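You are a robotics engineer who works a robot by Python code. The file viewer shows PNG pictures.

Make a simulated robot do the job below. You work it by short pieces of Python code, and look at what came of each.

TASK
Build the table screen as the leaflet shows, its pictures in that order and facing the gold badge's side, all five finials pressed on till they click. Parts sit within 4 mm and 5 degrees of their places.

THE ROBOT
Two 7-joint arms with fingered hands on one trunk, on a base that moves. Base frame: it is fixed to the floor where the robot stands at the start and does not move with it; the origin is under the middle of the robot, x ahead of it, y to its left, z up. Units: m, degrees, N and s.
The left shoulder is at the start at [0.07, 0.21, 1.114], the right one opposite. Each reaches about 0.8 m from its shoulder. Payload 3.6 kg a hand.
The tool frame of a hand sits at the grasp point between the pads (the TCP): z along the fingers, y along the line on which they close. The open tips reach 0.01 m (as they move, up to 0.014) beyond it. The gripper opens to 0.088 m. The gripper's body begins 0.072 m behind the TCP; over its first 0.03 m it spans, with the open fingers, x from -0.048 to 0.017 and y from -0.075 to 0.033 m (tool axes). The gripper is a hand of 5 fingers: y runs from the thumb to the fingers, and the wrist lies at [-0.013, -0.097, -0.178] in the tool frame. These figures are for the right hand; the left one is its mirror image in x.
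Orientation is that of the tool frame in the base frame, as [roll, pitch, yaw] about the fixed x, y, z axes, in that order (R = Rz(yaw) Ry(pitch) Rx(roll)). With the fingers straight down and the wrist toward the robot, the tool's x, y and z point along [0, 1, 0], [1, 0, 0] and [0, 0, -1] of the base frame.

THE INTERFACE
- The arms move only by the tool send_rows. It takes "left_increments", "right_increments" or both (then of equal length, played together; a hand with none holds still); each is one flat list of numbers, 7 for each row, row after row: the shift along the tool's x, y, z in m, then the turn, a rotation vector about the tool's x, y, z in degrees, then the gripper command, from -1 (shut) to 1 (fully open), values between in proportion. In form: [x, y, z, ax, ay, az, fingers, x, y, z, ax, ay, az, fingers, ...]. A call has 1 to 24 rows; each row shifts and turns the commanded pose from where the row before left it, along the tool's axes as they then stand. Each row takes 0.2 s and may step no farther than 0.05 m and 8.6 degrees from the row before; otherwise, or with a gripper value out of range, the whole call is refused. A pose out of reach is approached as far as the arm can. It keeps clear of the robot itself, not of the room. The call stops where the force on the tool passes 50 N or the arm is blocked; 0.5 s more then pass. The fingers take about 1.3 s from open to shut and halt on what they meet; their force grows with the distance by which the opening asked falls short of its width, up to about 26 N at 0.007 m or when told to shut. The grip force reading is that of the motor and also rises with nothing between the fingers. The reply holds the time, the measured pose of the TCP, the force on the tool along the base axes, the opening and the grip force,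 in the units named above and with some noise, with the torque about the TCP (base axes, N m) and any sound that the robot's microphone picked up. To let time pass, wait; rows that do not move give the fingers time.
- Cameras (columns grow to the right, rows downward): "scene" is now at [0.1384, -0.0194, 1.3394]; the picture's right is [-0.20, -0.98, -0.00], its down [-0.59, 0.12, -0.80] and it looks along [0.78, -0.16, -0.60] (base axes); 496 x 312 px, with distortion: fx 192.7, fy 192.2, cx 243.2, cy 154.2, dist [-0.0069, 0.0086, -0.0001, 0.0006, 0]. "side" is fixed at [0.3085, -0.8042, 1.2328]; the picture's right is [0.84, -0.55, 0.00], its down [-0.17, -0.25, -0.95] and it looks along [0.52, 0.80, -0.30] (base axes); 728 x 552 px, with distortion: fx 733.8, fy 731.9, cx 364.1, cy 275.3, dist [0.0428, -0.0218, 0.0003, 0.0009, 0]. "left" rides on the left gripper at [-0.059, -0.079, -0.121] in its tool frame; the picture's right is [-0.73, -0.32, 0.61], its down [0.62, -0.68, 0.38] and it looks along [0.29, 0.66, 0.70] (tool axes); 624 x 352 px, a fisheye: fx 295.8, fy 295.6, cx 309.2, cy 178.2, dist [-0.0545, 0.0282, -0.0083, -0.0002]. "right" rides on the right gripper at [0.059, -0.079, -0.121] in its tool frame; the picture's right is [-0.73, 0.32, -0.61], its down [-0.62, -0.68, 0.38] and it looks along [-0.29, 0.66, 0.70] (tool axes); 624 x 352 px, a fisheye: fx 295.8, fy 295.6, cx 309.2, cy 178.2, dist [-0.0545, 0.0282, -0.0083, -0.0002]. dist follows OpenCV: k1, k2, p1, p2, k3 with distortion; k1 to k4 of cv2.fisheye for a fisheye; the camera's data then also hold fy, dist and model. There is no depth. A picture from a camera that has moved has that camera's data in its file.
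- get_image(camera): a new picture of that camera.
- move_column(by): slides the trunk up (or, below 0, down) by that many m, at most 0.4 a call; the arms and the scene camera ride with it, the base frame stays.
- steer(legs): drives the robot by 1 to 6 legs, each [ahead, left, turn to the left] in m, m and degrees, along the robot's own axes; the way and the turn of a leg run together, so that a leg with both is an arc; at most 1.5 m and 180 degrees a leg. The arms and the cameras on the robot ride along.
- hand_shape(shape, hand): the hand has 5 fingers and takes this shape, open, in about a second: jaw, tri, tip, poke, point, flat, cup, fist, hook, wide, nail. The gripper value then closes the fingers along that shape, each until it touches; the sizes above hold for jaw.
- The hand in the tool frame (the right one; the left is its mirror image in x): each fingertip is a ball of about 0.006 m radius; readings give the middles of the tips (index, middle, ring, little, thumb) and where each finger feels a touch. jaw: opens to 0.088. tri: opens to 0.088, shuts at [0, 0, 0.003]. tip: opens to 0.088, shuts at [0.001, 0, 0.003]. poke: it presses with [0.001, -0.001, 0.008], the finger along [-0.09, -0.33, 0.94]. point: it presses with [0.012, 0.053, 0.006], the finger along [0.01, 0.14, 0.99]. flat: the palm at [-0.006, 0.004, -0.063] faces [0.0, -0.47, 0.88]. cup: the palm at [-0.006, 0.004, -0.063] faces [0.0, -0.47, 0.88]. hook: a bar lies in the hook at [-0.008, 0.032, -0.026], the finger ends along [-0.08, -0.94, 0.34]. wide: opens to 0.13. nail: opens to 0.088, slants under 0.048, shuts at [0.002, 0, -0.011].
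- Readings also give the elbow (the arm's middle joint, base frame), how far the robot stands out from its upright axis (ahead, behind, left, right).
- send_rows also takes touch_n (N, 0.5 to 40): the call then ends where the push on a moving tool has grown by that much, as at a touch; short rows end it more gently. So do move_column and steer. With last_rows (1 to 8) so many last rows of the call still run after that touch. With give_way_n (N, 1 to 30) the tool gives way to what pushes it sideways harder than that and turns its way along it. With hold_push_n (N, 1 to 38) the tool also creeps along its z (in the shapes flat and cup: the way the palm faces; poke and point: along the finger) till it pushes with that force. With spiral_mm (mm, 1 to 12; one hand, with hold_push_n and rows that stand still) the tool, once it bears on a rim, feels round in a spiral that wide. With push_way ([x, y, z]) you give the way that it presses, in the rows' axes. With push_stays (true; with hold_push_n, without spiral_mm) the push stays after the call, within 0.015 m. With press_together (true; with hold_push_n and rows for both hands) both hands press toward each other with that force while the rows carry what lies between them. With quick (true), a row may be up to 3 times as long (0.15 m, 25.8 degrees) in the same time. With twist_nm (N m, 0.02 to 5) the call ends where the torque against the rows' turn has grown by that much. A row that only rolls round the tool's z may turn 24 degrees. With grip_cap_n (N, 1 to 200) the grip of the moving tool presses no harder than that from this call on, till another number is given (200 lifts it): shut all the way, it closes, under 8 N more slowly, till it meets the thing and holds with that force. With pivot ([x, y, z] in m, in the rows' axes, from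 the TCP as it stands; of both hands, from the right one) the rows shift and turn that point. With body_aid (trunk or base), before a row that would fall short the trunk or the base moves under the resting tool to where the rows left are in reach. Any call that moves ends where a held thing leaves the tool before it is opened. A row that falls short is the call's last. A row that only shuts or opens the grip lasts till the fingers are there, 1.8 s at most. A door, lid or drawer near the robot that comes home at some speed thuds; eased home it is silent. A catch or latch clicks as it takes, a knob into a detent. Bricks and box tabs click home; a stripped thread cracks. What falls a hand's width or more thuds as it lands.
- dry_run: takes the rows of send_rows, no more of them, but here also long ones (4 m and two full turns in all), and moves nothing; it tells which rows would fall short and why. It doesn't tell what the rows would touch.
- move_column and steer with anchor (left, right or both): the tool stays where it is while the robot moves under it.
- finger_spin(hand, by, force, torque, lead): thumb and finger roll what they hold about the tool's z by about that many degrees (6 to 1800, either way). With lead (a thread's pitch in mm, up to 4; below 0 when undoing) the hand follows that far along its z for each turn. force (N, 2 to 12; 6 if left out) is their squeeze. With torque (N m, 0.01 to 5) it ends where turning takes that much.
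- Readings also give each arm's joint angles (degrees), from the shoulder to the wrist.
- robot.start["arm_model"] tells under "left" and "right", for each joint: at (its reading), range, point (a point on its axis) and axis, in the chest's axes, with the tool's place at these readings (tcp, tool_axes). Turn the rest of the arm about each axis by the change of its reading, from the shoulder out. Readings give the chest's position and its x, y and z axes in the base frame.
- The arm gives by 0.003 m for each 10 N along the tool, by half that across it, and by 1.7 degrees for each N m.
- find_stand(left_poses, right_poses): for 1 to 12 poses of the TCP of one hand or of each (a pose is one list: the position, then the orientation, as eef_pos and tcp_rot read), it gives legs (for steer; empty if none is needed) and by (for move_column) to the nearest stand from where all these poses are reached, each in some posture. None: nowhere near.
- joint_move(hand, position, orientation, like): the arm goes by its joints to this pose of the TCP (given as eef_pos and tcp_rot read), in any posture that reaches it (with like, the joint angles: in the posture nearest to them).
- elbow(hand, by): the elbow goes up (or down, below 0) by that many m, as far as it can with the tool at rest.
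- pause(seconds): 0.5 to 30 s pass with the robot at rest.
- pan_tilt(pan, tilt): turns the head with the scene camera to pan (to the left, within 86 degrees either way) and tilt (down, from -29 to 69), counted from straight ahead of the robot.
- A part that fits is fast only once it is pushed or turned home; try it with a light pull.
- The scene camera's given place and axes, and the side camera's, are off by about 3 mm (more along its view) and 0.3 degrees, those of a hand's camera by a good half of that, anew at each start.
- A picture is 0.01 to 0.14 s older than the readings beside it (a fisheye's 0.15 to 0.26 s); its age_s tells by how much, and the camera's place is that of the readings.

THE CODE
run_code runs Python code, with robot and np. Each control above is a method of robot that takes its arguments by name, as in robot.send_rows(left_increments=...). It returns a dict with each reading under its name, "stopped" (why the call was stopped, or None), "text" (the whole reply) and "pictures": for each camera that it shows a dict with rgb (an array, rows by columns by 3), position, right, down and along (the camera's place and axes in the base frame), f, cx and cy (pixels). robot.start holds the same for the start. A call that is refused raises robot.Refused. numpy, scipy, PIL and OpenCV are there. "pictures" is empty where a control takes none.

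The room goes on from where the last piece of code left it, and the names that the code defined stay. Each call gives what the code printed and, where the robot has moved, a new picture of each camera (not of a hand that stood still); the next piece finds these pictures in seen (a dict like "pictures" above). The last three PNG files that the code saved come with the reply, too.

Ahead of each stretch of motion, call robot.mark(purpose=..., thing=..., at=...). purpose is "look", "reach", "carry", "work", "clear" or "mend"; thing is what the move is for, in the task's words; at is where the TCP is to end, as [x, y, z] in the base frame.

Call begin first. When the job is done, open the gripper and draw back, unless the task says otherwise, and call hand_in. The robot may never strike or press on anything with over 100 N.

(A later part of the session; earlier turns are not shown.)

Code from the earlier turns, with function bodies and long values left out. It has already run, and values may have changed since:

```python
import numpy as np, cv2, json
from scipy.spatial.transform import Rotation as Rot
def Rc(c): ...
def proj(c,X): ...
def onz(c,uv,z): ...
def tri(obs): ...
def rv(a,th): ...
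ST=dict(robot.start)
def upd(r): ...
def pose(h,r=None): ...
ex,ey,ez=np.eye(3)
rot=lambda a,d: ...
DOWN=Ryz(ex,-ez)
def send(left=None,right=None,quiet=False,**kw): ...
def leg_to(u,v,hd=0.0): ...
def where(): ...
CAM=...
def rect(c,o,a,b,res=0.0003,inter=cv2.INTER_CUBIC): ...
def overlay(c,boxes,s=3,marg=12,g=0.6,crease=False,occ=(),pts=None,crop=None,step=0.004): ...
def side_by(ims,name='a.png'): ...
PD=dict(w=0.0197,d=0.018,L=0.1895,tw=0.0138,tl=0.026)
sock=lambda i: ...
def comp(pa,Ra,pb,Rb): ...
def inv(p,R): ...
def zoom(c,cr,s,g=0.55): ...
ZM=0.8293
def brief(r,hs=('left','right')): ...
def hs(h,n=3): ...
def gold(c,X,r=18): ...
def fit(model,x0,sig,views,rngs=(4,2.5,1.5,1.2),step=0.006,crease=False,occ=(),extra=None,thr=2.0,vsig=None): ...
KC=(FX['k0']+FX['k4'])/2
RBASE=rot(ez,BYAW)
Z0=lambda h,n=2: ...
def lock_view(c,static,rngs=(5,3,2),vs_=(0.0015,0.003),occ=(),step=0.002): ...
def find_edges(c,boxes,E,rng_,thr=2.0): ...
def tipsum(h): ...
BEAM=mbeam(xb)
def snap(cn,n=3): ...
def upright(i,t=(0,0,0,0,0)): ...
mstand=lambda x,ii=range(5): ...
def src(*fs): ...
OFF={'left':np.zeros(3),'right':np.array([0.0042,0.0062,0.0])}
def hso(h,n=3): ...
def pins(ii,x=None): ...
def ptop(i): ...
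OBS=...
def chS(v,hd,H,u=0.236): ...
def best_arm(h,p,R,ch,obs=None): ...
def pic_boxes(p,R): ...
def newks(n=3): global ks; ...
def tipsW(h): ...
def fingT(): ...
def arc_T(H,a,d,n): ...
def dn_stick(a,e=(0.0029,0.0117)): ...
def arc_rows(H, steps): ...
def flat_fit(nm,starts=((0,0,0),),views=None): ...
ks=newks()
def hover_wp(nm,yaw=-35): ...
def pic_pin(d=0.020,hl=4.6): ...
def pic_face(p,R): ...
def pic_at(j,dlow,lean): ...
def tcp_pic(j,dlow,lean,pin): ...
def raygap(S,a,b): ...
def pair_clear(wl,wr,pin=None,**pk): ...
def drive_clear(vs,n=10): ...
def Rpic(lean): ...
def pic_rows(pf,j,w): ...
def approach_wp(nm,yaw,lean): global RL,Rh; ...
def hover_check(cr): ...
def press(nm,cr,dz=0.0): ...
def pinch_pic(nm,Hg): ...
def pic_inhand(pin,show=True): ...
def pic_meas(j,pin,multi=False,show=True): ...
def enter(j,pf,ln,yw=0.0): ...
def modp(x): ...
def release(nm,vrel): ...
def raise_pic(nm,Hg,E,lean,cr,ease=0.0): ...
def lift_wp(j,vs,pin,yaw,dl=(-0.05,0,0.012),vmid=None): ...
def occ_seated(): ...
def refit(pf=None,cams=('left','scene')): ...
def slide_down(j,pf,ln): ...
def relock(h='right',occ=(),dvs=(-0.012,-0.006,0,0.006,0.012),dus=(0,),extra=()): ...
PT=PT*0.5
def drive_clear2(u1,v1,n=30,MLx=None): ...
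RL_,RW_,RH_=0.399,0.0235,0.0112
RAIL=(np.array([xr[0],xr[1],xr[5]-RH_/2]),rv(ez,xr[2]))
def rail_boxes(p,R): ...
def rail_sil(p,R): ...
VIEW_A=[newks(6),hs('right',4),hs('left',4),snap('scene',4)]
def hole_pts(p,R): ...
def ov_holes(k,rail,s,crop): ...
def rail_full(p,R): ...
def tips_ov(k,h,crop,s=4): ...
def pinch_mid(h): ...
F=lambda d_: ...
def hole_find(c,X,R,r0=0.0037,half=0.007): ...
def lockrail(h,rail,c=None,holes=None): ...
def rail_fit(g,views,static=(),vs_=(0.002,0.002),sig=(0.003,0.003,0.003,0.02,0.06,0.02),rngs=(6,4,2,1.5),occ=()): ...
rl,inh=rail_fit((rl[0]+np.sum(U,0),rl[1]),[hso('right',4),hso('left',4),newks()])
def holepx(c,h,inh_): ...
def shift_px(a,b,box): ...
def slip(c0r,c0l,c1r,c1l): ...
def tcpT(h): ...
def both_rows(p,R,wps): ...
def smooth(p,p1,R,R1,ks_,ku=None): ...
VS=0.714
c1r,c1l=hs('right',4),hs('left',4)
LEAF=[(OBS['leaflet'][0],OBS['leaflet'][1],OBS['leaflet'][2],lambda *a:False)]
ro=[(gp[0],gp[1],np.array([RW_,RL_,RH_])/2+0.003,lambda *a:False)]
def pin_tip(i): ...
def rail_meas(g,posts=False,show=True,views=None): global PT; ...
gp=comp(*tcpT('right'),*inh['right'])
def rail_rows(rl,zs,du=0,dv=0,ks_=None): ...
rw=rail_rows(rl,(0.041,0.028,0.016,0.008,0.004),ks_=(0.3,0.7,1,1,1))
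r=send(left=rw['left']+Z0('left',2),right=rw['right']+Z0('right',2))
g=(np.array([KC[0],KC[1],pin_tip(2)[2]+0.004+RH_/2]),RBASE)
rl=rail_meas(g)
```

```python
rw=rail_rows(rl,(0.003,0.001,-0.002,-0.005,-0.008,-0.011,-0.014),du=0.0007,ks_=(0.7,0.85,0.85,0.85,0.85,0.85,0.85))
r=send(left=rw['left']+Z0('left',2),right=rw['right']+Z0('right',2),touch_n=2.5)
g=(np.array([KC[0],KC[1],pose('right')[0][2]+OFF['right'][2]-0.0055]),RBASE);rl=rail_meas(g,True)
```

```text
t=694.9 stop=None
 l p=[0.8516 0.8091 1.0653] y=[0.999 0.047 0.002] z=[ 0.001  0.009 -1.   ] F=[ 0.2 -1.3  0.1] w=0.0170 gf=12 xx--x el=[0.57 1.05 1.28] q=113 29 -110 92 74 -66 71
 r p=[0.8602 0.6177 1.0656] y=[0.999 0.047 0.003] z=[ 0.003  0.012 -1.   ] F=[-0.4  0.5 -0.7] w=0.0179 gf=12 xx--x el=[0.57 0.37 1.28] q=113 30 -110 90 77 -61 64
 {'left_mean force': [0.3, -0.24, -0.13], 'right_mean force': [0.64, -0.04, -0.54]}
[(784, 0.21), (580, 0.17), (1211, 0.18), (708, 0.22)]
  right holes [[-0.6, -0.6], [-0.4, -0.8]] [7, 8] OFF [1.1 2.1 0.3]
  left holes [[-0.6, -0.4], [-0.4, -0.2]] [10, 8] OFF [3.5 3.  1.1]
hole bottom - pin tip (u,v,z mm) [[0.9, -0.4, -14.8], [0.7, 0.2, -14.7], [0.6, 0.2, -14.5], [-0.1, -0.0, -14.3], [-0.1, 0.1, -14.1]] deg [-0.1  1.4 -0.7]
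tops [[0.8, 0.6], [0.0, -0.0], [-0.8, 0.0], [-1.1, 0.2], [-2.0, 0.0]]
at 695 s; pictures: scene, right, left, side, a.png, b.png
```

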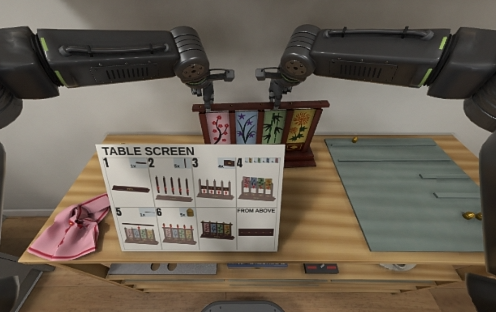

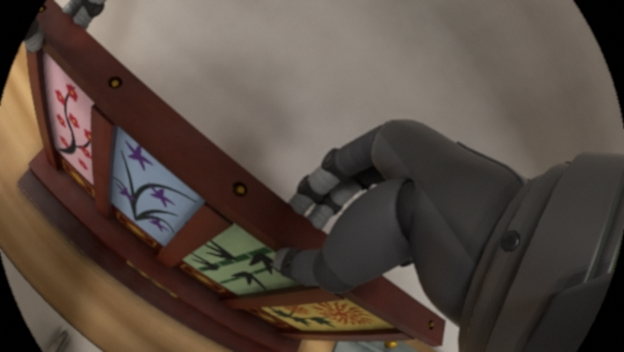

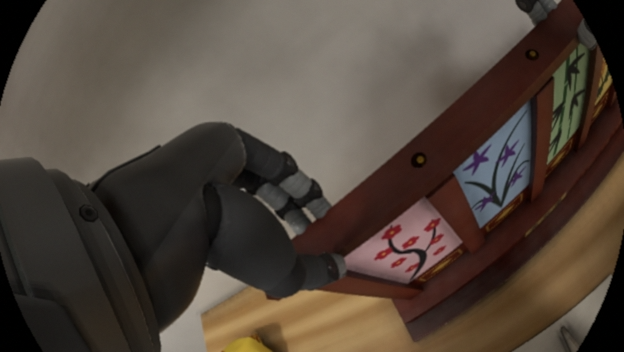

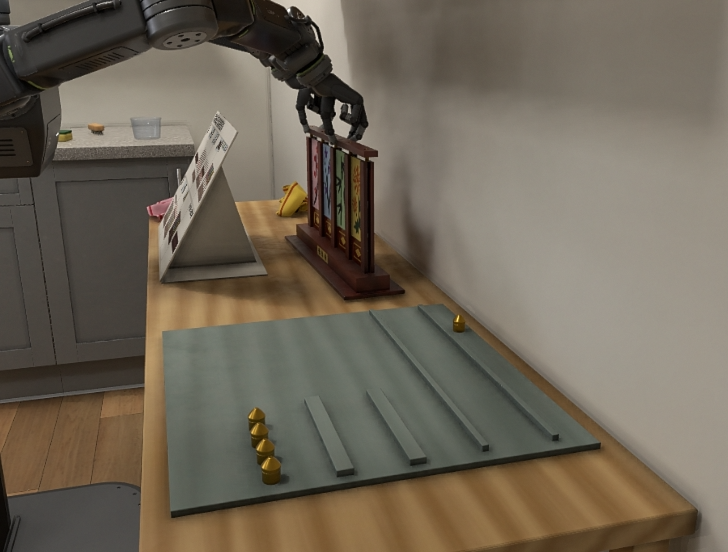

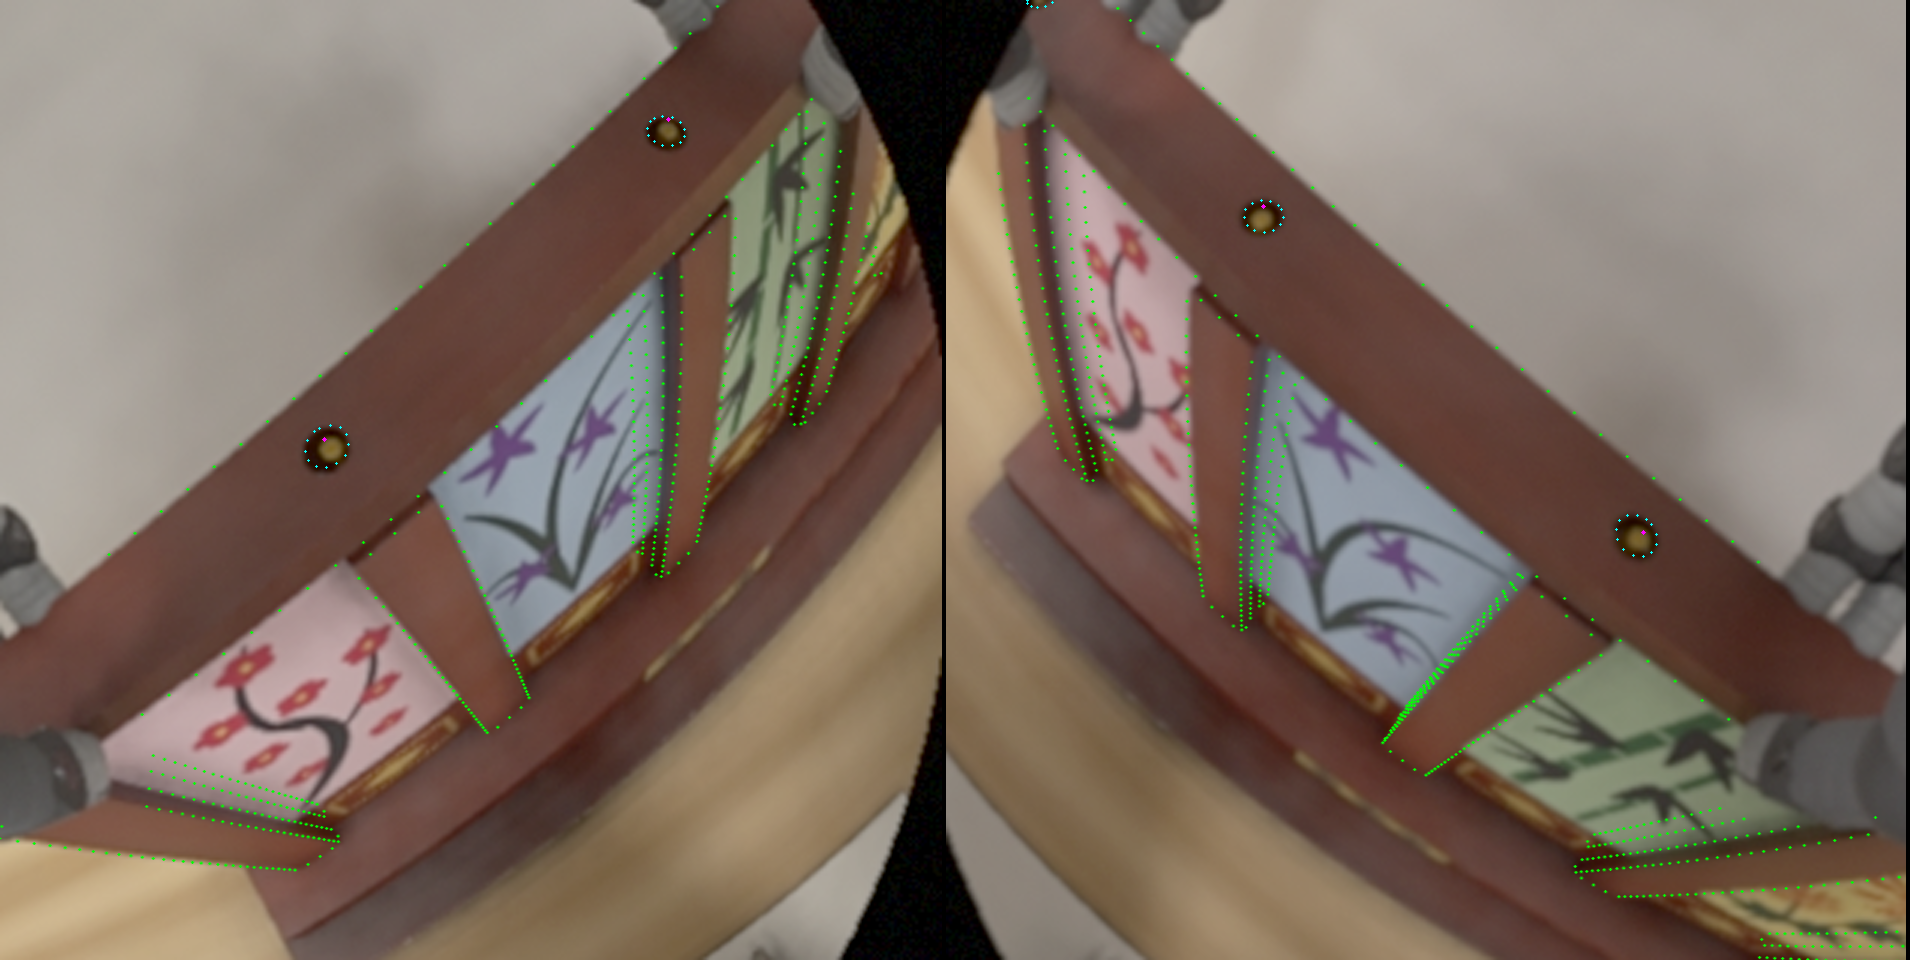

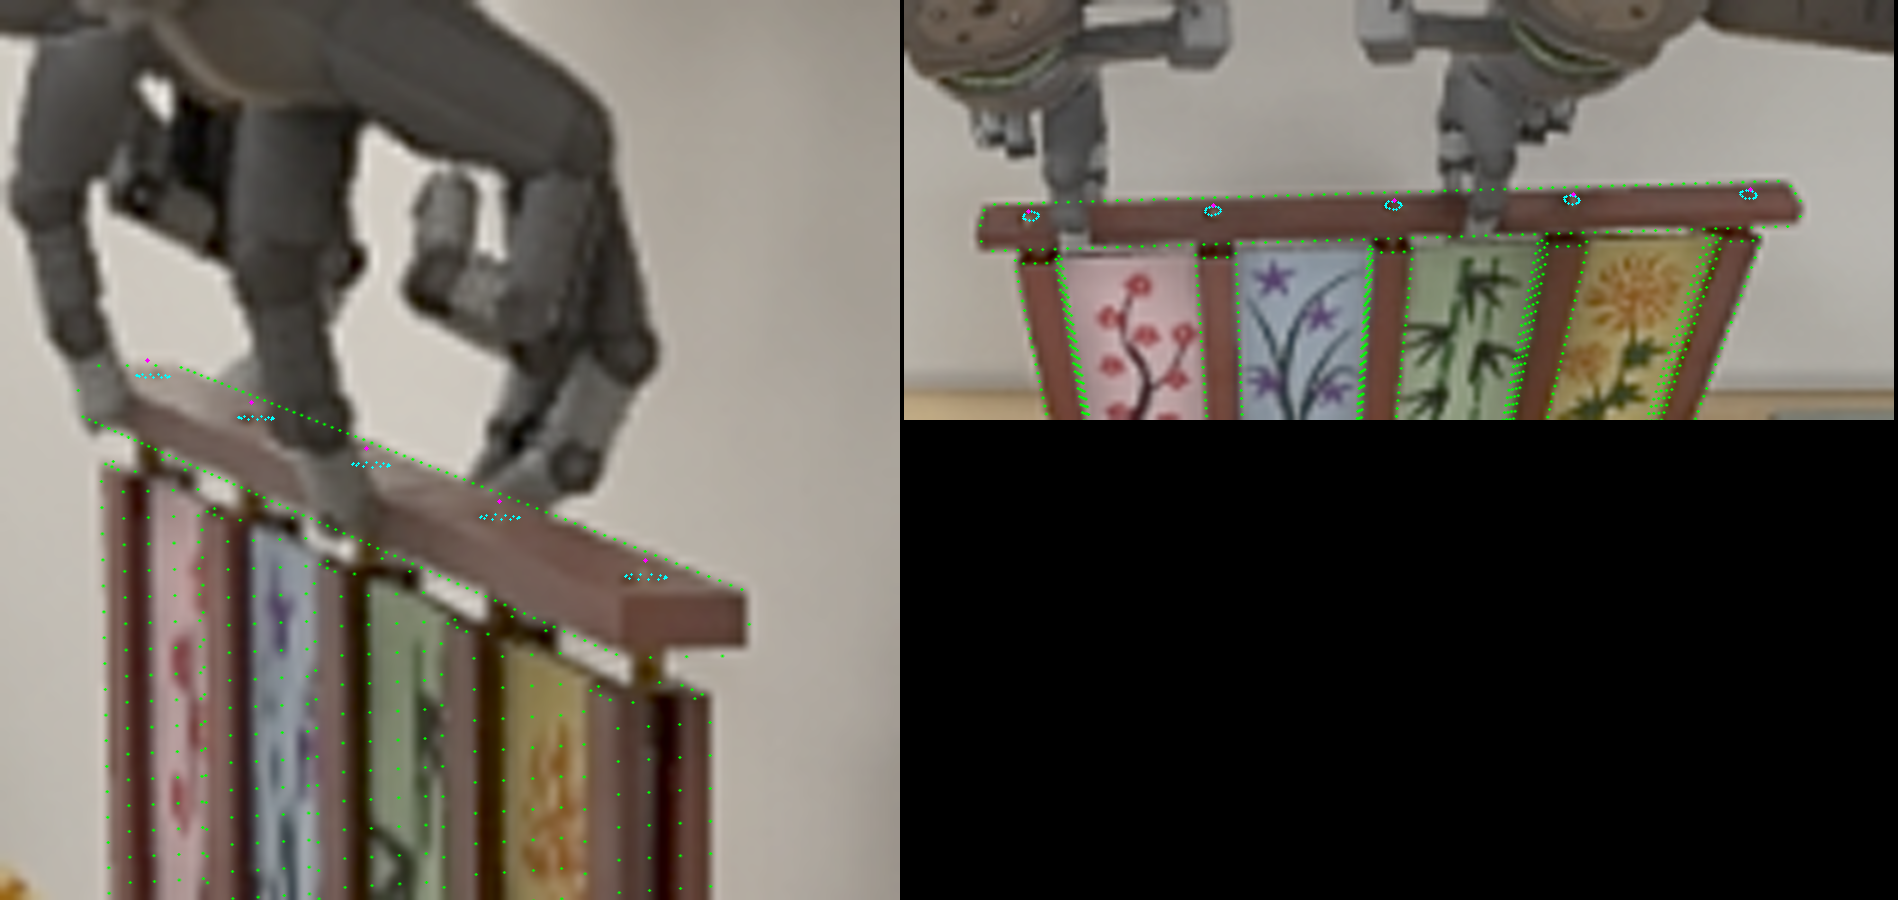

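```python
PT=PT*0;PT[:,1]=-0.001
rw=rail_rows(rl,(-0.017,-0.020,-0.0225,-0.024,-0.0252),du=0.0003,ks_=(0.5,0.8,0.8,0.8,0.8))
r=send(left=rw['left']+Z0('left',3),right=rw['right']+Z0('right',3),touch_n=3)
g=(np.array([KC[0],KC[1],ptop(2)[2]+RH_/2]),RBASE);rl=rail_meas(g,True)
```

```text
t=696.7 stop=None
 l p=[0.8495 0.8108 1.0556] y=[0.998 0.058 0.   ] z=[-0.     0.007 -1.   ] F=[-0.  -1.3  1. ] w=0.0170 gf=12 xx--x el=[0.58 1.05 1.28] q=113 28 -111 93 73 -66 73
 r p=[0.8609 0.6184 1.0547] y=[0.998 0.056 0.   ] z=[-0.001  0.012 -1.   ] F=[-0.5  1.1  0.9] w=0.0179 gf=12 xx--x el=[0.57 0.38 1.28] q=112 30 -112 90 76 -59 64
 {'left_mean force': [0.15, -1.38, 0.04], 'right_mean force': [-0.16, 0.88, 0.45]}
[(741, 0.19), (554, 0.17), (1129, 0.18), (680, 0.22)]
  right holes [[-2.0, -0.8], [-1.2, 1.0]] [3, 4] OFF [2.  1.8 1.2]
  left holes [[-1.4, 0.2], [-0.2, 1.0]] [5, 4] OFF [3.5 0.9 1. ]
hole bottom - pin tip (u,v,z mm) [[-0.7, 1.2, -24.4], [-0.3, 1.8, -24.3], [1.4, 1.5, -24.1], [1.6, 1.6, -24.0], [1.1, 1.3, -23.9]] deg [-0.1  1.9  0.3]
tops [[-0.1, 0.7], [0.1, 0.2], [-1.0, 0.5], [-0.7, 0.4], [0.3, 0.6]]
at 697 s; pictures: scene, right, left, side, a.png, b.png
```

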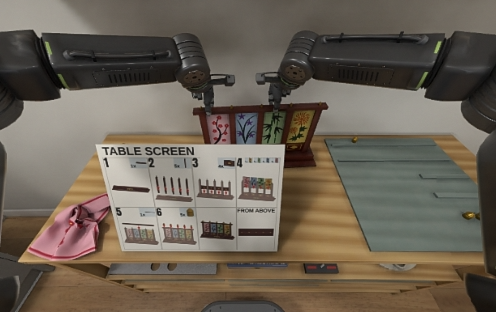

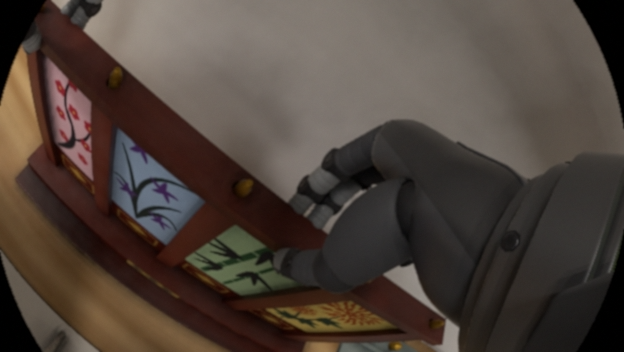

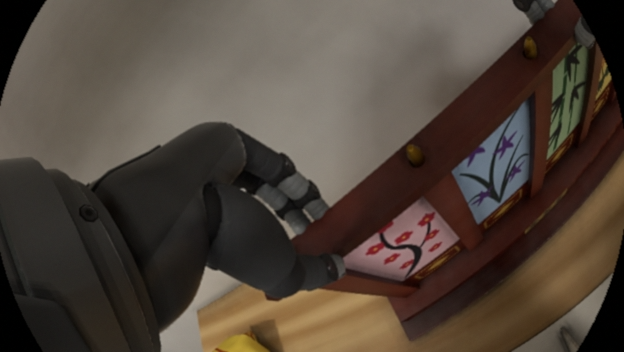

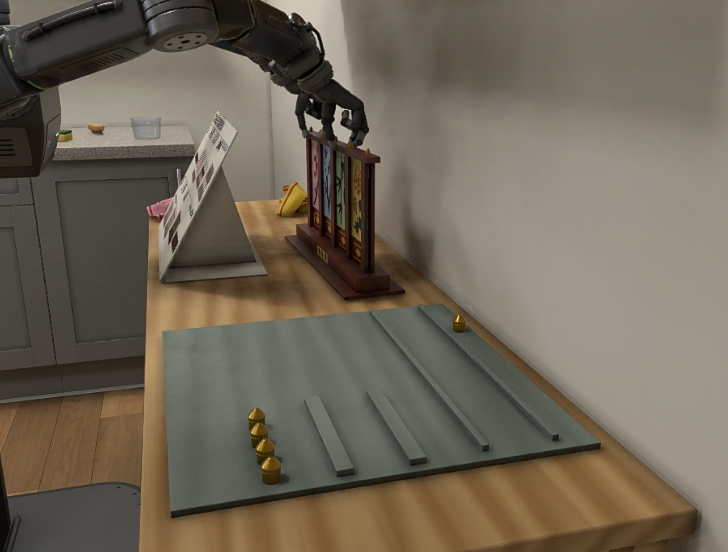

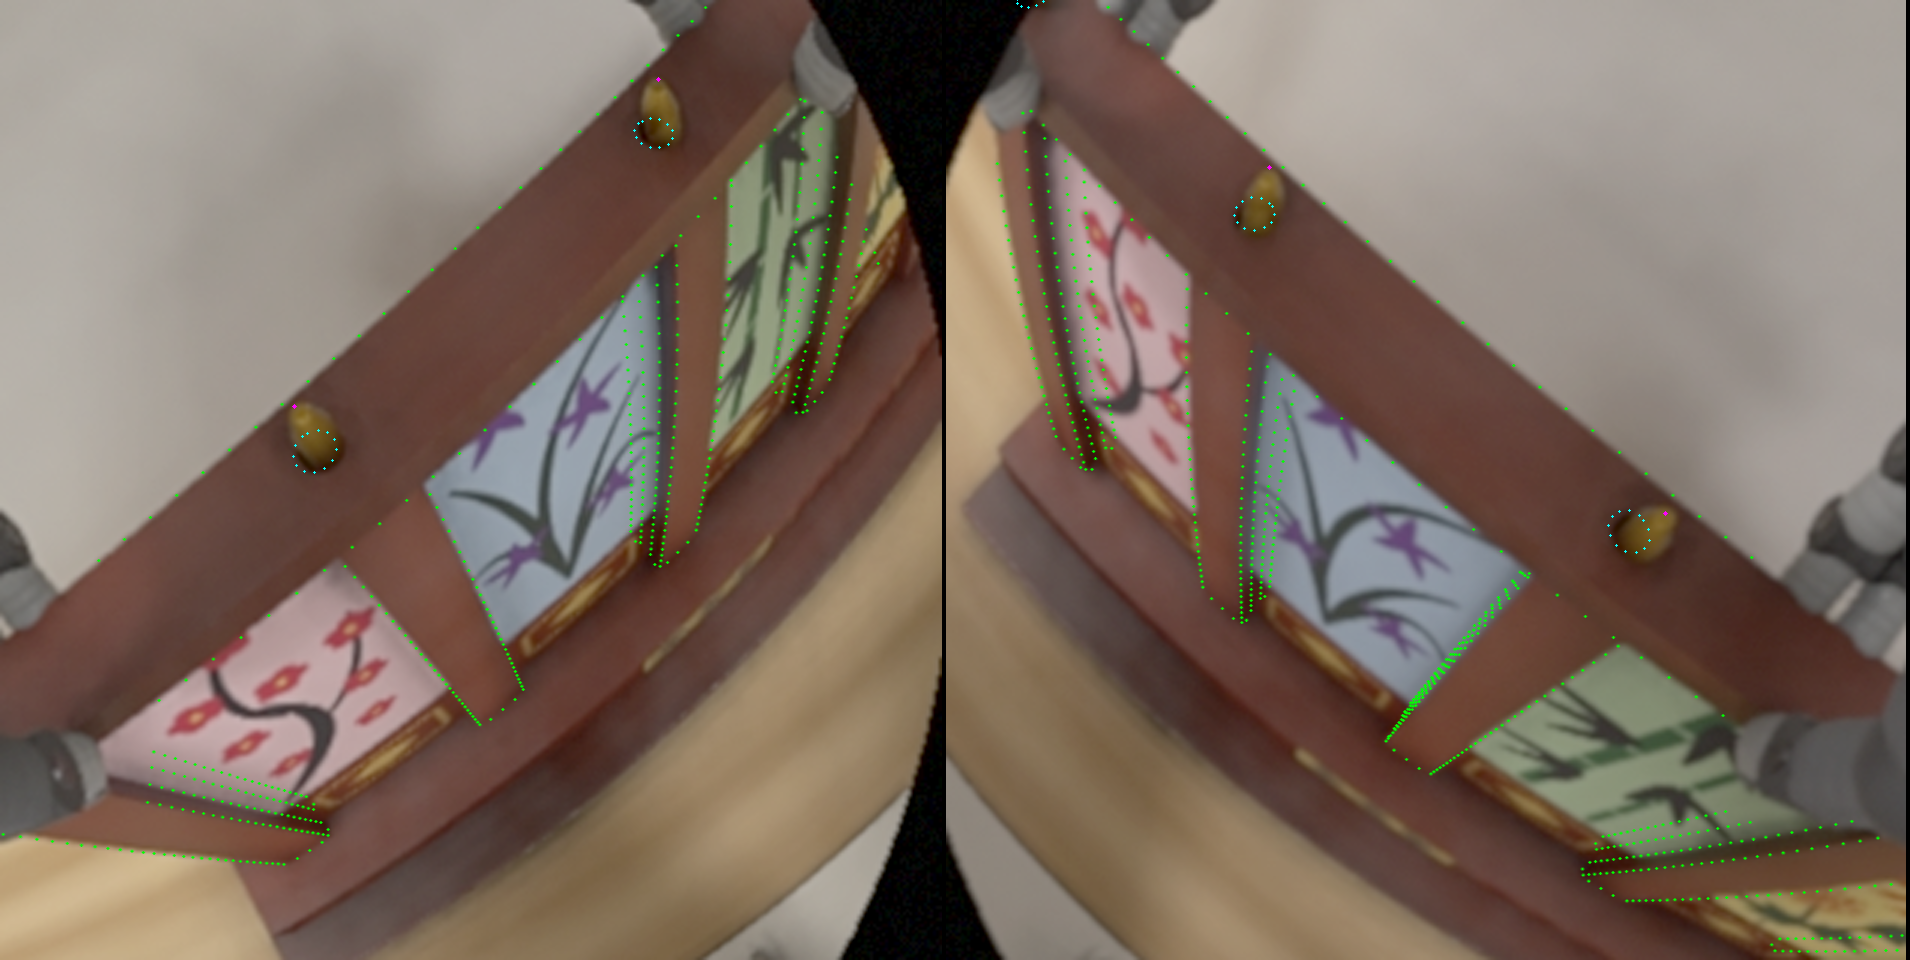

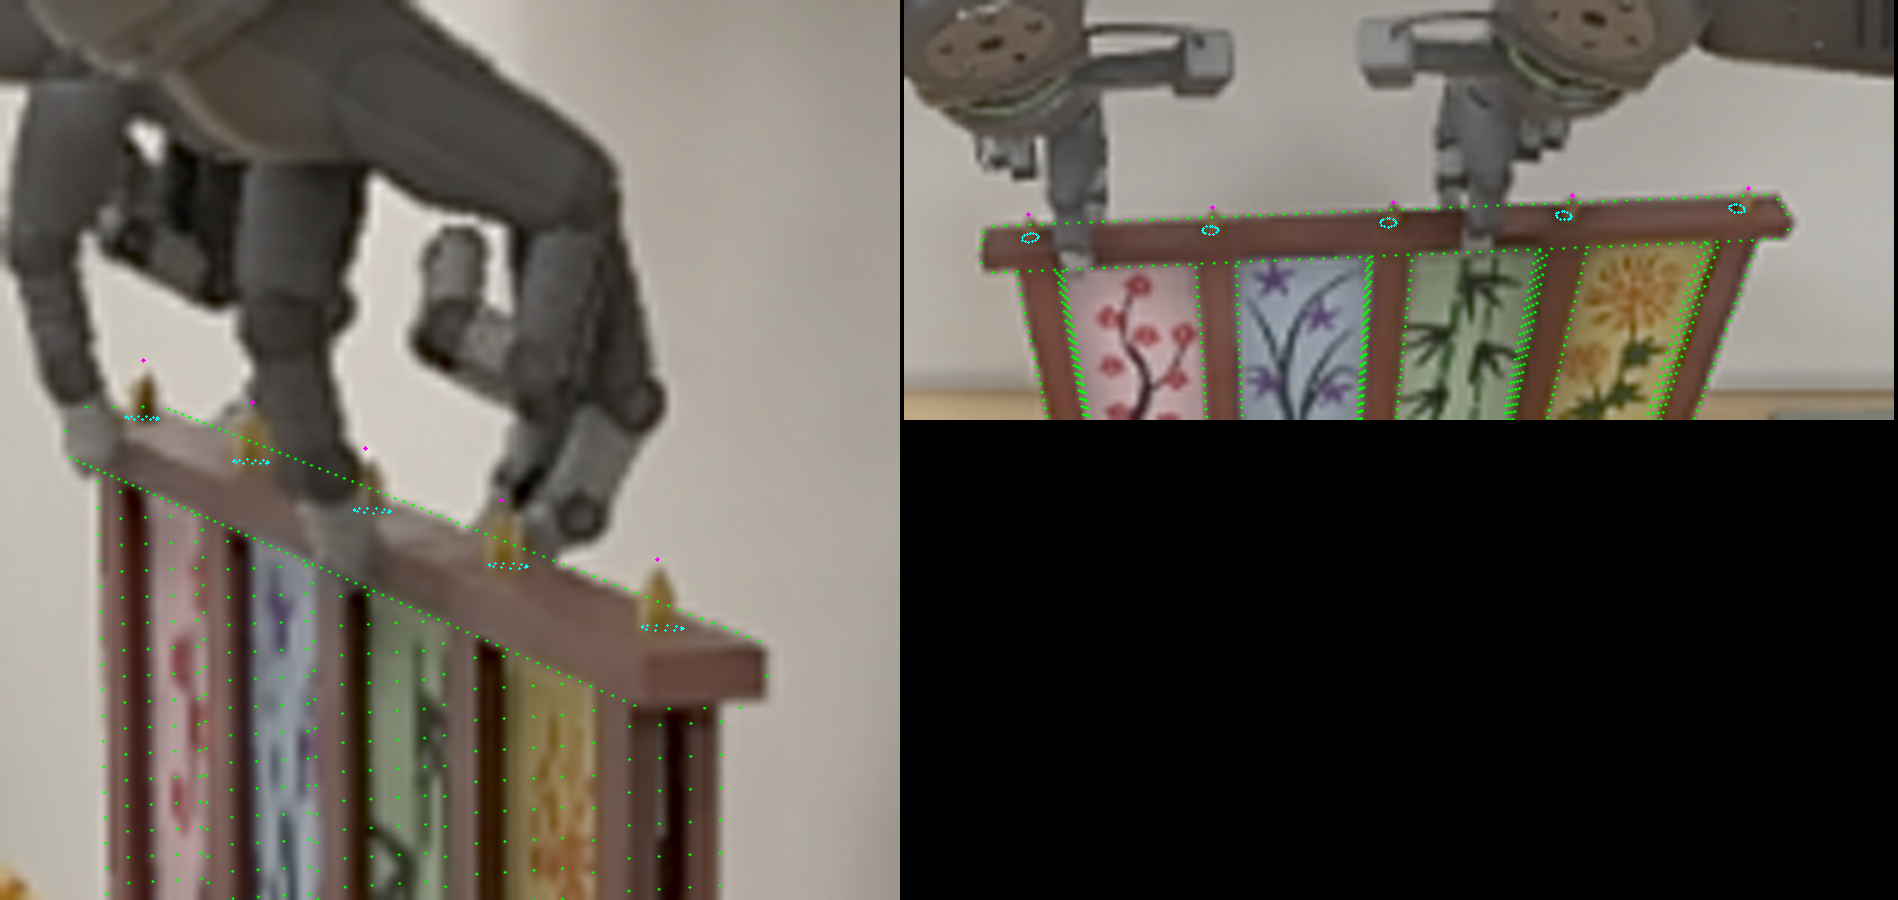

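```python
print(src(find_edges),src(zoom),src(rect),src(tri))
newks(10)
FD=dict(r=0.0085,h1=0.017,h2=0.028,rt=0.0012)
def fin_contour(c,b,ax,D=FD,n=48):
    e1=np.cross(ax,ex);e1/=np.linalg.norm(e1);e2=np.cross(ax,e1);a=np.arange(n)*2*np.pi/n;ring=np.cos(a)[:,None]*e1+np.sin(a)[:,None]*e2
    P=np.r_[b+ring*D['r'],b+ax*D['h1']+ring*D['r'],b+ax*D['h2']+ring*D['rt']];q=proj(c,P).astype(np.float32);return q[cv2.convexHull(q,returnPoints=False)[:,0]]
def fin_ov(c,fins,cr,s,D=FD,g=0.7):
    im=zoom(c,cr,s,g).copy()
    for b,ax in fins:
        cv2.polylines(im,[np.round((fin_contour(c,b,ax,D)-cr[:2]+.5)*s*16).astype(np.int32)],True,(0,255,0),1,cv2.LINE_AA,4)
    return im
base_px=[(256.5,429.5),(260,447),(265.5,464.5),(271.5,480.5),(459.5,329.5)]
FIN=[onz(ks,np.array(q),ZM) for q in base_px];print(np.array(FIN))
side_by([fin_ov(ks,[(f,ez) for f in FIN],np.array((240,400,290,490)),11),fin_ov(ks,[(f,ez) for f in FIN],np.array((440,305,480,340)),20)],'a.png')
```

```text
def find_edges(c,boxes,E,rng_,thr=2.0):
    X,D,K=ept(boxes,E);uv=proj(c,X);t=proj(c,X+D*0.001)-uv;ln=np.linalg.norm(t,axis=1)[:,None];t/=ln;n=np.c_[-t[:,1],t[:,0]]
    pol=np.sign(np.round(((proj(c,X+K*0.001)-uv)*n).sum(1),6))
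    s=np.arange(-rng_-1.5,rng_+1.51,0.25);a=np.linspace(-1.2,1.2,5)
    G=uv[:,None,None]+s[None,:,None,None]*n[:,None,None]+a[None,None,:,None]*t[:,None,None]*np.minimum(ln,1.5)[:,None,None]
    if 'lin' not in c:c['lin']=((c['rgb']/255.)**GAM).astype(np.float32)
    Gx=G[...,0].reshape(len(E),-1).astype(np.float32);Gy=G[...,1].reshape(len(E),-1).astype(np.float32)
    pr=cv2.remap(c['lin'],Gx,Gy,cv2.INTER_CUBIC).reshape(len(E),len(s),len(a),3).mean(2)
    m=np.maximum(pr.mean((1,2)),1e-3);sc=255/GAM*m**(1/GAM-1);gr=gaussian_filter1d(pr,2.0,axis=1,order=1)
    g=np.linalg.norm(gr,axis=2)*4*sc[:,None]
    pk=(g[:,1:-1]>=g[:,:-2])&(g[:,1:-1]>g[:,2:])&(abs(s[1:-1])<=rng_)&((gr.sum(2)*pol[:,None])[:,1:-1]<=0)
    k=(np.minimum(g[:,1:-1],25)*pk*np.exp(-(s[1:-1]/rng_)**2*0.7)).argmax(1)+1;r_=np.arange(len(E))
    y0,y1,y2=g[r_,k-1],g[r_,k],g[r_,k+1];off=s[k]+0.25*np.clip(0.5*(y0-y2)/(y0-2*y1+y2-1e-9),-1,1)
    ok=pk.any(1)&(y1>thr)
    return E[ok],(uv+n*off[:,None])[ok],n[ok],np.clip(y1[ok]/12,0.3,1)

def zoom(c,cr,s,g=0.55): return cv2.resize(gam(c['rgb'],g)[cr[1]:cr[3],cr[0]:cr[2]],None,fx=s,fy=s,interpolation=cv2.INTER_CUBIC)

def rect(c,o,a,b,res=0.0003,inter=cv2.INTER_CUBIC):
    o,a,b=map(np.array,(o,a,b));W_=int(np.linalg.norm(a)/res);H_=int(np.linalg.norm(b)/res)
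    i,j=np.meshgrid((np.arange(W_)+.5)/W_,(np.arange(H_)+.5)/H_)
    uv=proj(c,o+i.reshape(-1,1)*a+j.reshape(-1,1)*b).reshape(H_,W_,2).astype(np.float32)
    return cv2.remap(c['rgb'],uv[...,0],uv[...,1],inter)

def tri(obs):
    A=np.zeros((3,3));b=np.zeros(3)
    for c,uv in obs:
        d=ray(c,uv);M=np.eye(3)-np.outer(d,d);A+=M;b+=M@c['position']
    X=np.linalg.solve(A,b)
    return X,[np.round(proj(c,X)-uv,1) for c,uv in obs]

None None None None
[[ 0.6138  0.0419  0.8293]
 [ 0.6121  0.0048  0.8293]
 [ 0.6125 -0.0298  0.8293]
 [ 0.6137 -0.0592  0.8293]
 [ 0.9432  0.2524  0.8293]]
at 697 s; pictures: a.png
```

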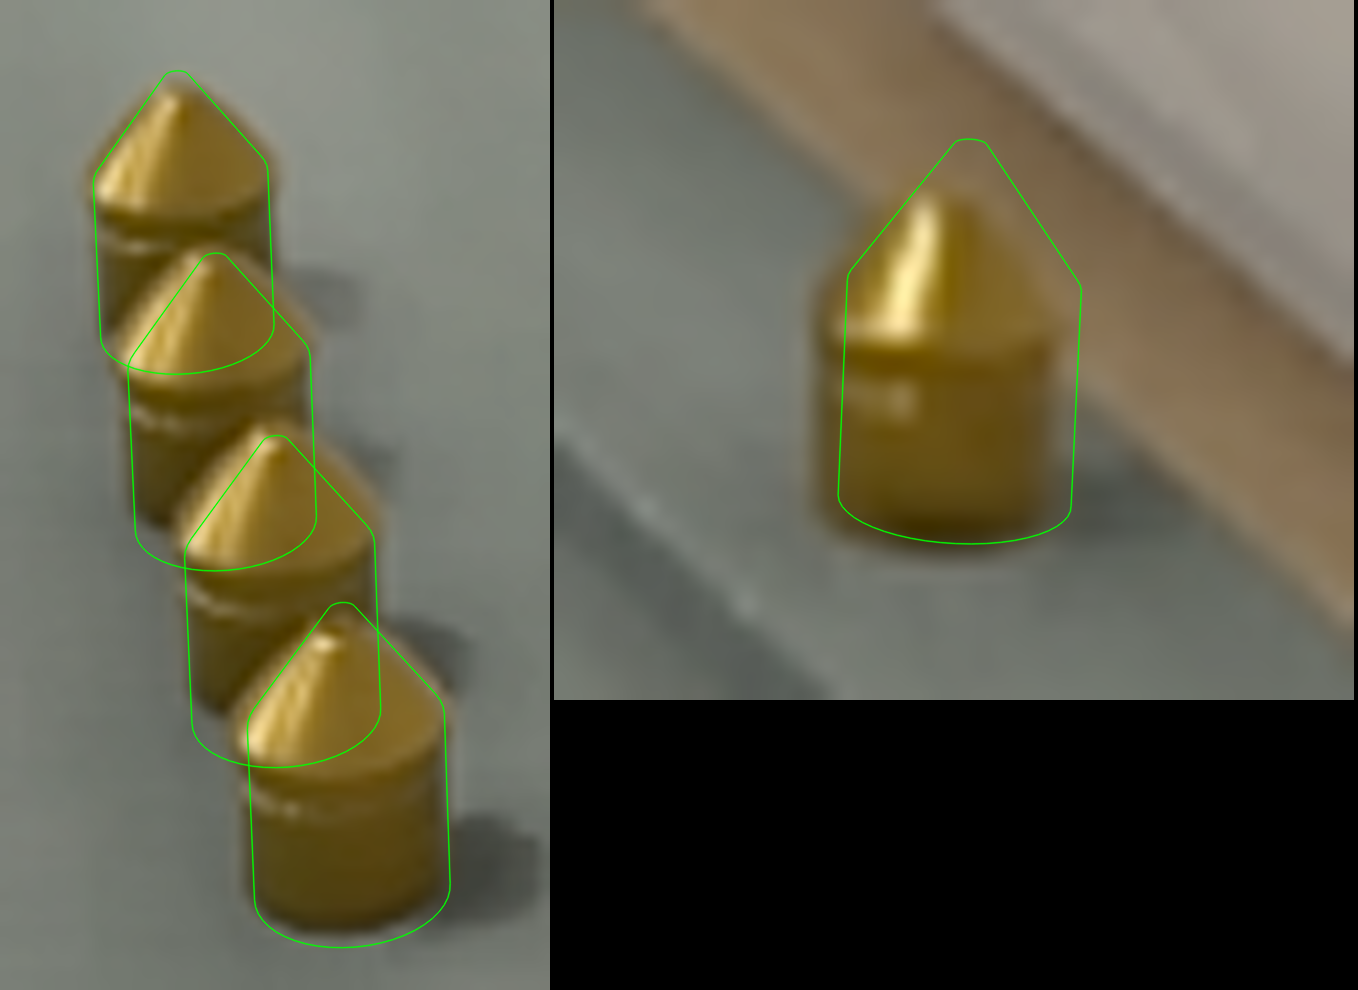

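```python
from scipy.optimize import least_squares
FD=dict(r=0.0085,hb=0.0125,rh=0.0094,h1=0.0158,h2=0.0262,rt=0.0014)
def fin_polys(c,b,ax,D=FD,n=32):
    e1=np.cross(ax,ex);e1/=np.linalg.norm(e1);e2=np.cross(ax,e1);a=np.arange(n)*2*np.pi/n;ring=np.cos(a)[:,None]*e1+np.sin(a)[:,None]*e2;o=[]
    for P in (np.r_[b+ring*D['r'],b+ax*D['hb']+ring*D['r']],np.r_[b+ax*D['hb']+ring*D['r']*0.9,b+ax*D['h1']+ring*D['rh'],b+ax*D['h2']+ring*D['rt']]):
        q=proj(c,P).astype(np.float32);o.append(q[cv2.convexHull(q,returnPoints=False)[:,0]].astype(float))
    return o
def sdist(poly,G):
    d=np.roll(poly,-1,0)-poly;L=np.linalg.norm(d,axis=1);k=L>1e-6;n=np.c_[d[k,1],-d[k,0]]/L[k,None];s=(G@n.T-(poly[k]*n).sum(1))
    if ((poly.mean(0)@n.T-(poly[k]*n).sum(1))>0).mean()>0.5:s=-s
    return s.max(1)
def goldness(c):
    im=c['rgb'].astype(float);R_,G_,B_=im[...,0],im[...,1],im[...,2];return (G_-B_)/(R_+G_+20)
def fin_render(c,fins,G,D=FD,sg=0.9):
    d=np.min([sdist(q,G) for b,ax in fins for q in fin_polys(c,b,ax,D)],0);return 1/(1+np.exp(np.clip(d*1.7/sg,-30,30)))
def fin_pix(c,fins,m=4):
    q=np.vstack([np.vstack(fin_polys(c,b,ax)) for b,ax in fins]);x0,y0=np.floor(q.min(0)-m).astype(int);x1,y1=np.ceil(q.max(0)+m).astype(int)
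    yy,xx=np.mgrid[max(y0,0):min(y1,c['rgb'].shape[0]),max(x0,0):min(x1,c['rgb'].shape[1])];G=np.c_[xx.ravel(),yy.ravel()].astype(float)
    d=np.min([sdist(q,G) for b,ax in fins for q in fin_polys(c,b,ax)],0);k=d<m;return G[k],goldness(c)[yy.ravel()[k],xx.ravel()[k]],d[k]
def fin_ov(c,fins,cr,s,D=FD,g=0.7):
    im=zoom(c,cr,s,g).copy();cr=np.array(cr)
    for b,ax in fins:
        for q in fin_polys(c,b,ax,D):cv2.polylines(im,[np.round((q-cr[:2]+.5)*s*16).astype(np.int32)],True,(0,255,0),1,cv2.LINE_AA,4)
    return im
kA=lock_view(VIEW_A[1],rail_sil(*RAIL)+BEAM+mstand(PT.ravel()),rngs=(8,5,3,2),vs_=(0.006,0.003));print(fit.info,fit.dv*1000)
FIN=[np.array([0.6125,v_,ZM]) for v_ in (0.044,0.009,-0.026,-0.057)]+[np.array([0.9415,0.252,ZM])]
for it in range(3):
    vw=[ks,kA];px=[fin_pix(c,[(f,ez) for f in FIN[:4]],5) for c in vw];keys=('r','rh','h1','h2')
    def res(x):
        D=dict(FD,**{k:FD[k]+x[8+i]*1e-3 for i,k in enumerate(keys)});F_=[(FIN[i]+[x[2*i]*1e-3,x[2*i+1]*1e-3,0],ez) for i in range(4)]
        return np.r_[np.concatenate([fin_render(c,F_,G,D)-np.clip((s-0.04)/0.2,0,1) for c,(G,s,d) in zip(vw,px)]),x[8:]*0.3]
    x=least_squares(res,np.zeros(12),diff_step=None,x_scale=1,method='lm',max_nfev=200,jac='2-point').x if False else least_squares(res,np.full(12,1e-3),diff_step=None,jac=lambda x:np.stack([(res(x+0.05*e)-res(x-0.05*e))/0.1 for e in np.eye(12)],1),max_nfev=8).x
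    for i in range(4):FIN[i]=FIN[i]+[x[2*i]*1e-3,x[2*i+1]*1e-3,0]
    print(x.round(1))
print(np.array(FIN))
side_by([fin_ov(ks,[(f,ez) for f in FIN],(240,400,290,490),11),fin_ov(kA,[(f,ez) for f in FIN],(205,285,290,345),12)],'a.png')
```

```text
[(1054, 0.39)] [[-1.6601  4.6527 -5.8836 -1.2855  1.5627  7.983 ]]
[ 0.2  0.1 -0.1  0.1  0.1  0.1  0.2  0.   0.1 -0.2 -0.   0. ]
[ 0.2  0.1 -0.1  0.1  0.1  0.1  0.2  0.   0.1 -0.2 -0.1  0. ]
[ 0.2  0.1 -0.1  0.1  0.1  0.1  0.1  0.   0.1 -0.3 -0.1  0. ]
[[ 0.6132  0.0442  0.8293]
 [ 0.6123  0.0093  0.8293]
 [ 0.6128 -0.0257  0.8293]
 [ 0.613  -0.057   0.8293]
 [ 0.9415  0.252   0.8293]]
at 697 s; pictures: a.png
```

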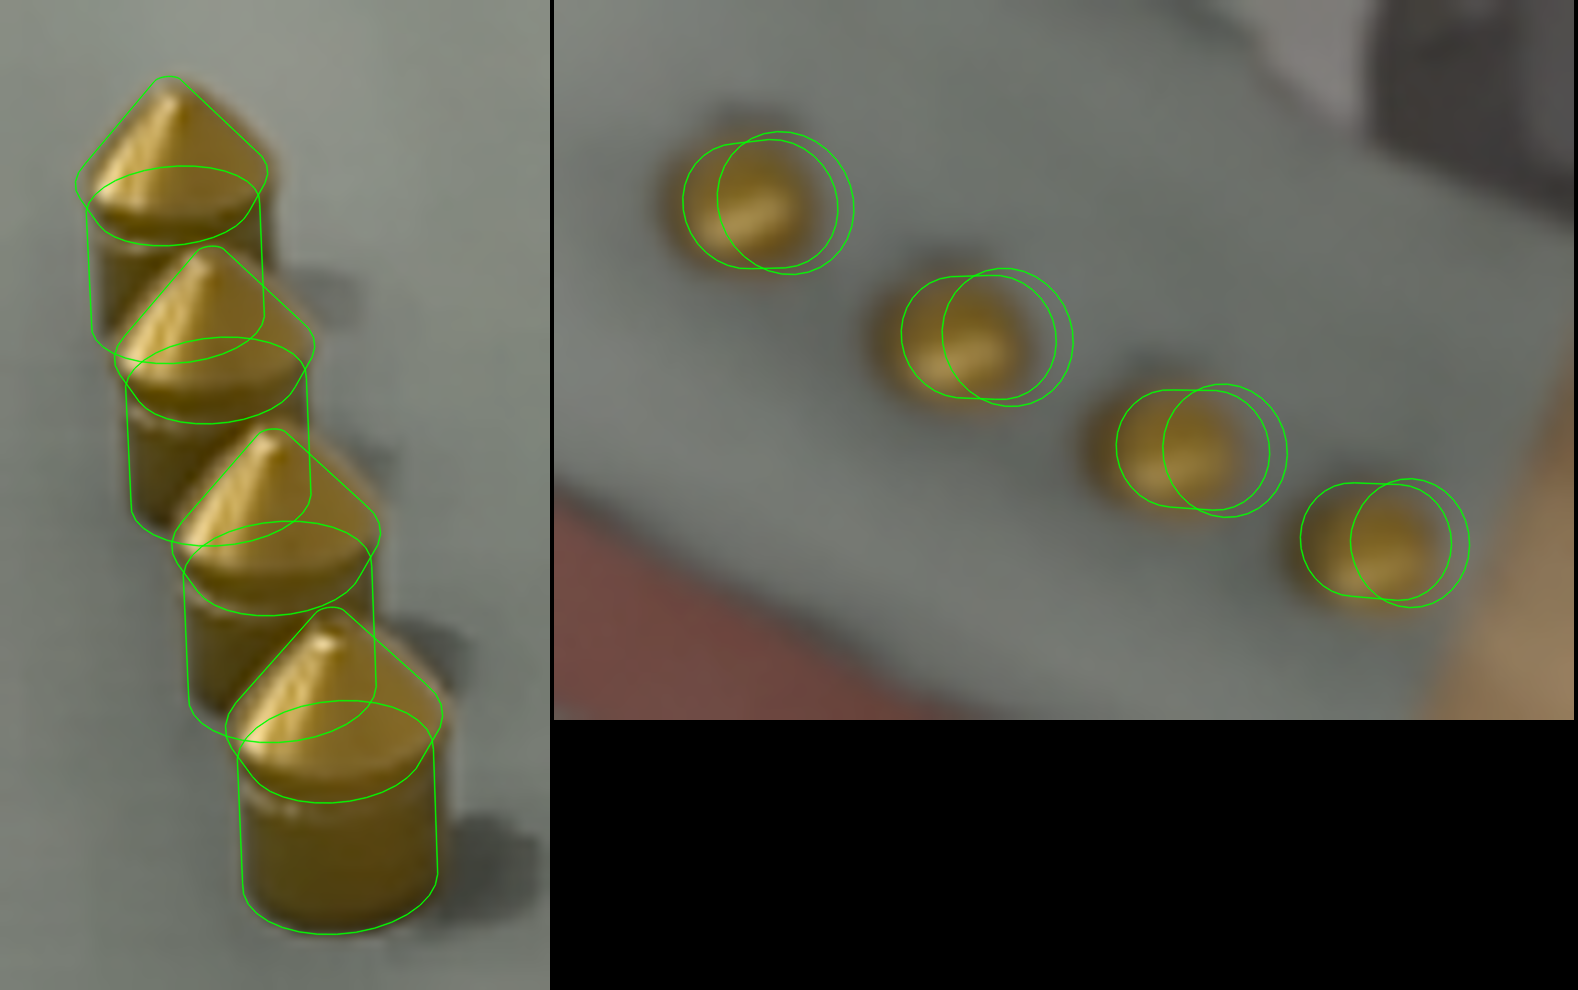

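```python
def gn(res,n,it=8,h=0.1,lam=1e-3):
    x=np.zeros(n)
    for k in range(it):
        r0=res(x);J=np.stack([(res(x+h*e)-res(x-h*e))/(2*h) for e in np.eye(n)],1);w=1/(1+(r0/0.35)**2);dx=np.linalg.solve(J.T@(J*w[:,None])+lam*np.eye(n),-J.T@(w*r0));x=x+np.clip(dx,-3,3)
    gn.cost=float((1-1/(1+(res(x)/0.35)**2)).sum());return x
keys=('r','rh','h1','h2');px=[fin_pix(ks,[(f,ez) for f in FIN[:4]],5)]
def res(x):
    D=dict(FD,**{k:FD[k]+x[8+i]*1e-3 for i,k in enumerate(keys)});F_=[(FIN[i]+[x[2*i]*1e-3,x[2*i+1]*1e-3,0],ez) for i in range(4)];G,s,d=px[0]
    return np.r_[fin_render(ks,F_,G,D)-np.clip((s-0.04)/0.2,0,1),x[8:]*0.3,x[:8]*0.03]
x=gn(res,12);print(x.round(1))
for i in range(4):FIN[i]=FIN[i]+[x[2*i]*1e-3,x[2*i+1]*1e-3,0]
print(np.array(FIN),[onz(kA,gold(kA,f+[0,0,0.014],8),ZM+0.014) for f in FIN[:4] if gold(kA,f+[0,0,0.014],8) is not None])
side_by([fin_ov(ks,[(f,ez) for f in FIN],(240,400,290,490),11),fin_ov(ks,[(f,ez) for f in FIN],(440,305,480,340),20)],'a.png')
OBS['toprail']=(np.array([KC[0],KC[1],ptop(2)[2]+RH_/2]),RBASE.copy(),np.array([RW_,RL_,RH_])/2)
ob={k:o for k,o in OBS.items() if k not in('pics',)}
Ry=lambda y,l=0:rot(ez,y)@rot(ey,-l)@DOWN
for vs in (0.717,0.64,0.56):
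    ch=chS(vs,0,1.176,0.238);print('stand',vs)
    for i,f in enumerate(FIN): print('  f',i,[best_arm('right',f+[0,0,0.012],Ry(y),ch,ob) for y in (0,-20,-35)])
    print('  pins',[best_arm('right',ptop(i)+[0,0,0.045],Ry(3),ch,ob) for i in range(5)])
```

```text
[ 1.1  0.4  0.2  1.5  0.6  2.9  0.6 -0.1  0.2  0.2 -0.1 -0.2]
[[ 0.6142  0.0446  0.8293]
 [ 0.6125  0.0108  0.8293]
 [ 0.6134 -0.0228  0.8293]
 [ 0.6136 -0.0571  0.8293]
 [ 0.9415  0.252   0.8293]] [array([0.6111, 0.0477, 0.8433]), array([0.6088, 0.0146, 0.8433]), array([ 0.6098, -0.0193,  0.8433]), array([ 0.6096, -0.0526,  0.8433])]
stand 0.717
  f 0 ['L0.54 m36 sw95 154mat', 'L0.52 m43 sw125 154mat', 'L0.50 m51 sw125 154mat']
  f 1 ['L0.57 m33 sw100 154mat', 'L0.54 m39 sw90 154mat', 'L0.53 m54 sw125 154mat']
  f 2 ['FAR', 'L0.57 m43 sw105 154mat', 'L0.56 m54 sw115 154mat']
  f 3 ['FAR', 'FAR', 'L0.59 m34 sw70 154mat']
  f 4 ['FAR', 'FAR', 'FAR']
  pins ['L0.55 m15 sw120 82shelf', 'L0.51 m25 sw130 78shelf', 'L0.48 m25 sw125 78shelf', 'L0.47 m25 sw115 79shelf', 'L0.48 m26 sw110 80shelf']
stand 0.64
  f 0 ['L0.48 m40 sw120 154mat', 'L0.45 m47 sw120 154mat', 'L0.44 m46 sw120 154mat']
  f 1 ['L0.51 m31 sw80 154mat', 'L0.48 m48 sw125 154mat', 'L0.46 m48 sw120 154mat']
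  f 2 ['L0.54 m35 sw90 154mat', 'L0.51 m48 sw125 154mat', 'L0.49 m50 sw120 154mat']
  f 3 ['L0.57 m35 sw100 154mat', 'L0.54 m38 sw85 154mat', 'L0.52 m53 sw125 154mat']
  f 4 ['L0.59 m30 sw40 121wall', 'L0.58 m38 sw90 120wall', 'L0.58 m36 sw110 111wall']
  pins ['L0.60 lim', 'L0.55 m16 sw125 81shelf', 'L0.51 m25 sw130 77shelf', 'L0.48 m24 sw120 78shelf', 'L0.48 m26 sw115 78shelf']
stand 0.56
  f 0 ['L0.41 m40 sw115 154mat', 'L0.39 m33 sw115 154mat', 'L0.38 m30 sw115 154mat']
  f 1 ['L0.44 m46 sw120 154mat', 'L0.41 m40 sw115 154mat', 'L0.40 m36 sw115 154mat']
  f 2 ['L0.47 m46 sw120 154mat', 'L0.44 m46 sw120 154mat', 'L0.43 m43 sw120 154mat']
  f 3 ['L0.50 m33 sw120 154mat', 'L0.47 m48 sw120 154mat', 'L0.45 m48 sw120 154mat']
  f 4 ['L0.57 m45 sw100 121wall', 'L0.57 m38 sw105 120wall', 'L0.57 m31 sw115 111wall']
  pins ['FAR', 'L0.60 lim', 'L0.55 m17 sw125 80shelf', 'L0.51 m25 sw130 76shelf', 'L0.49 m25 sw120 77shelf']
at 697 s; pictures: a.png
```

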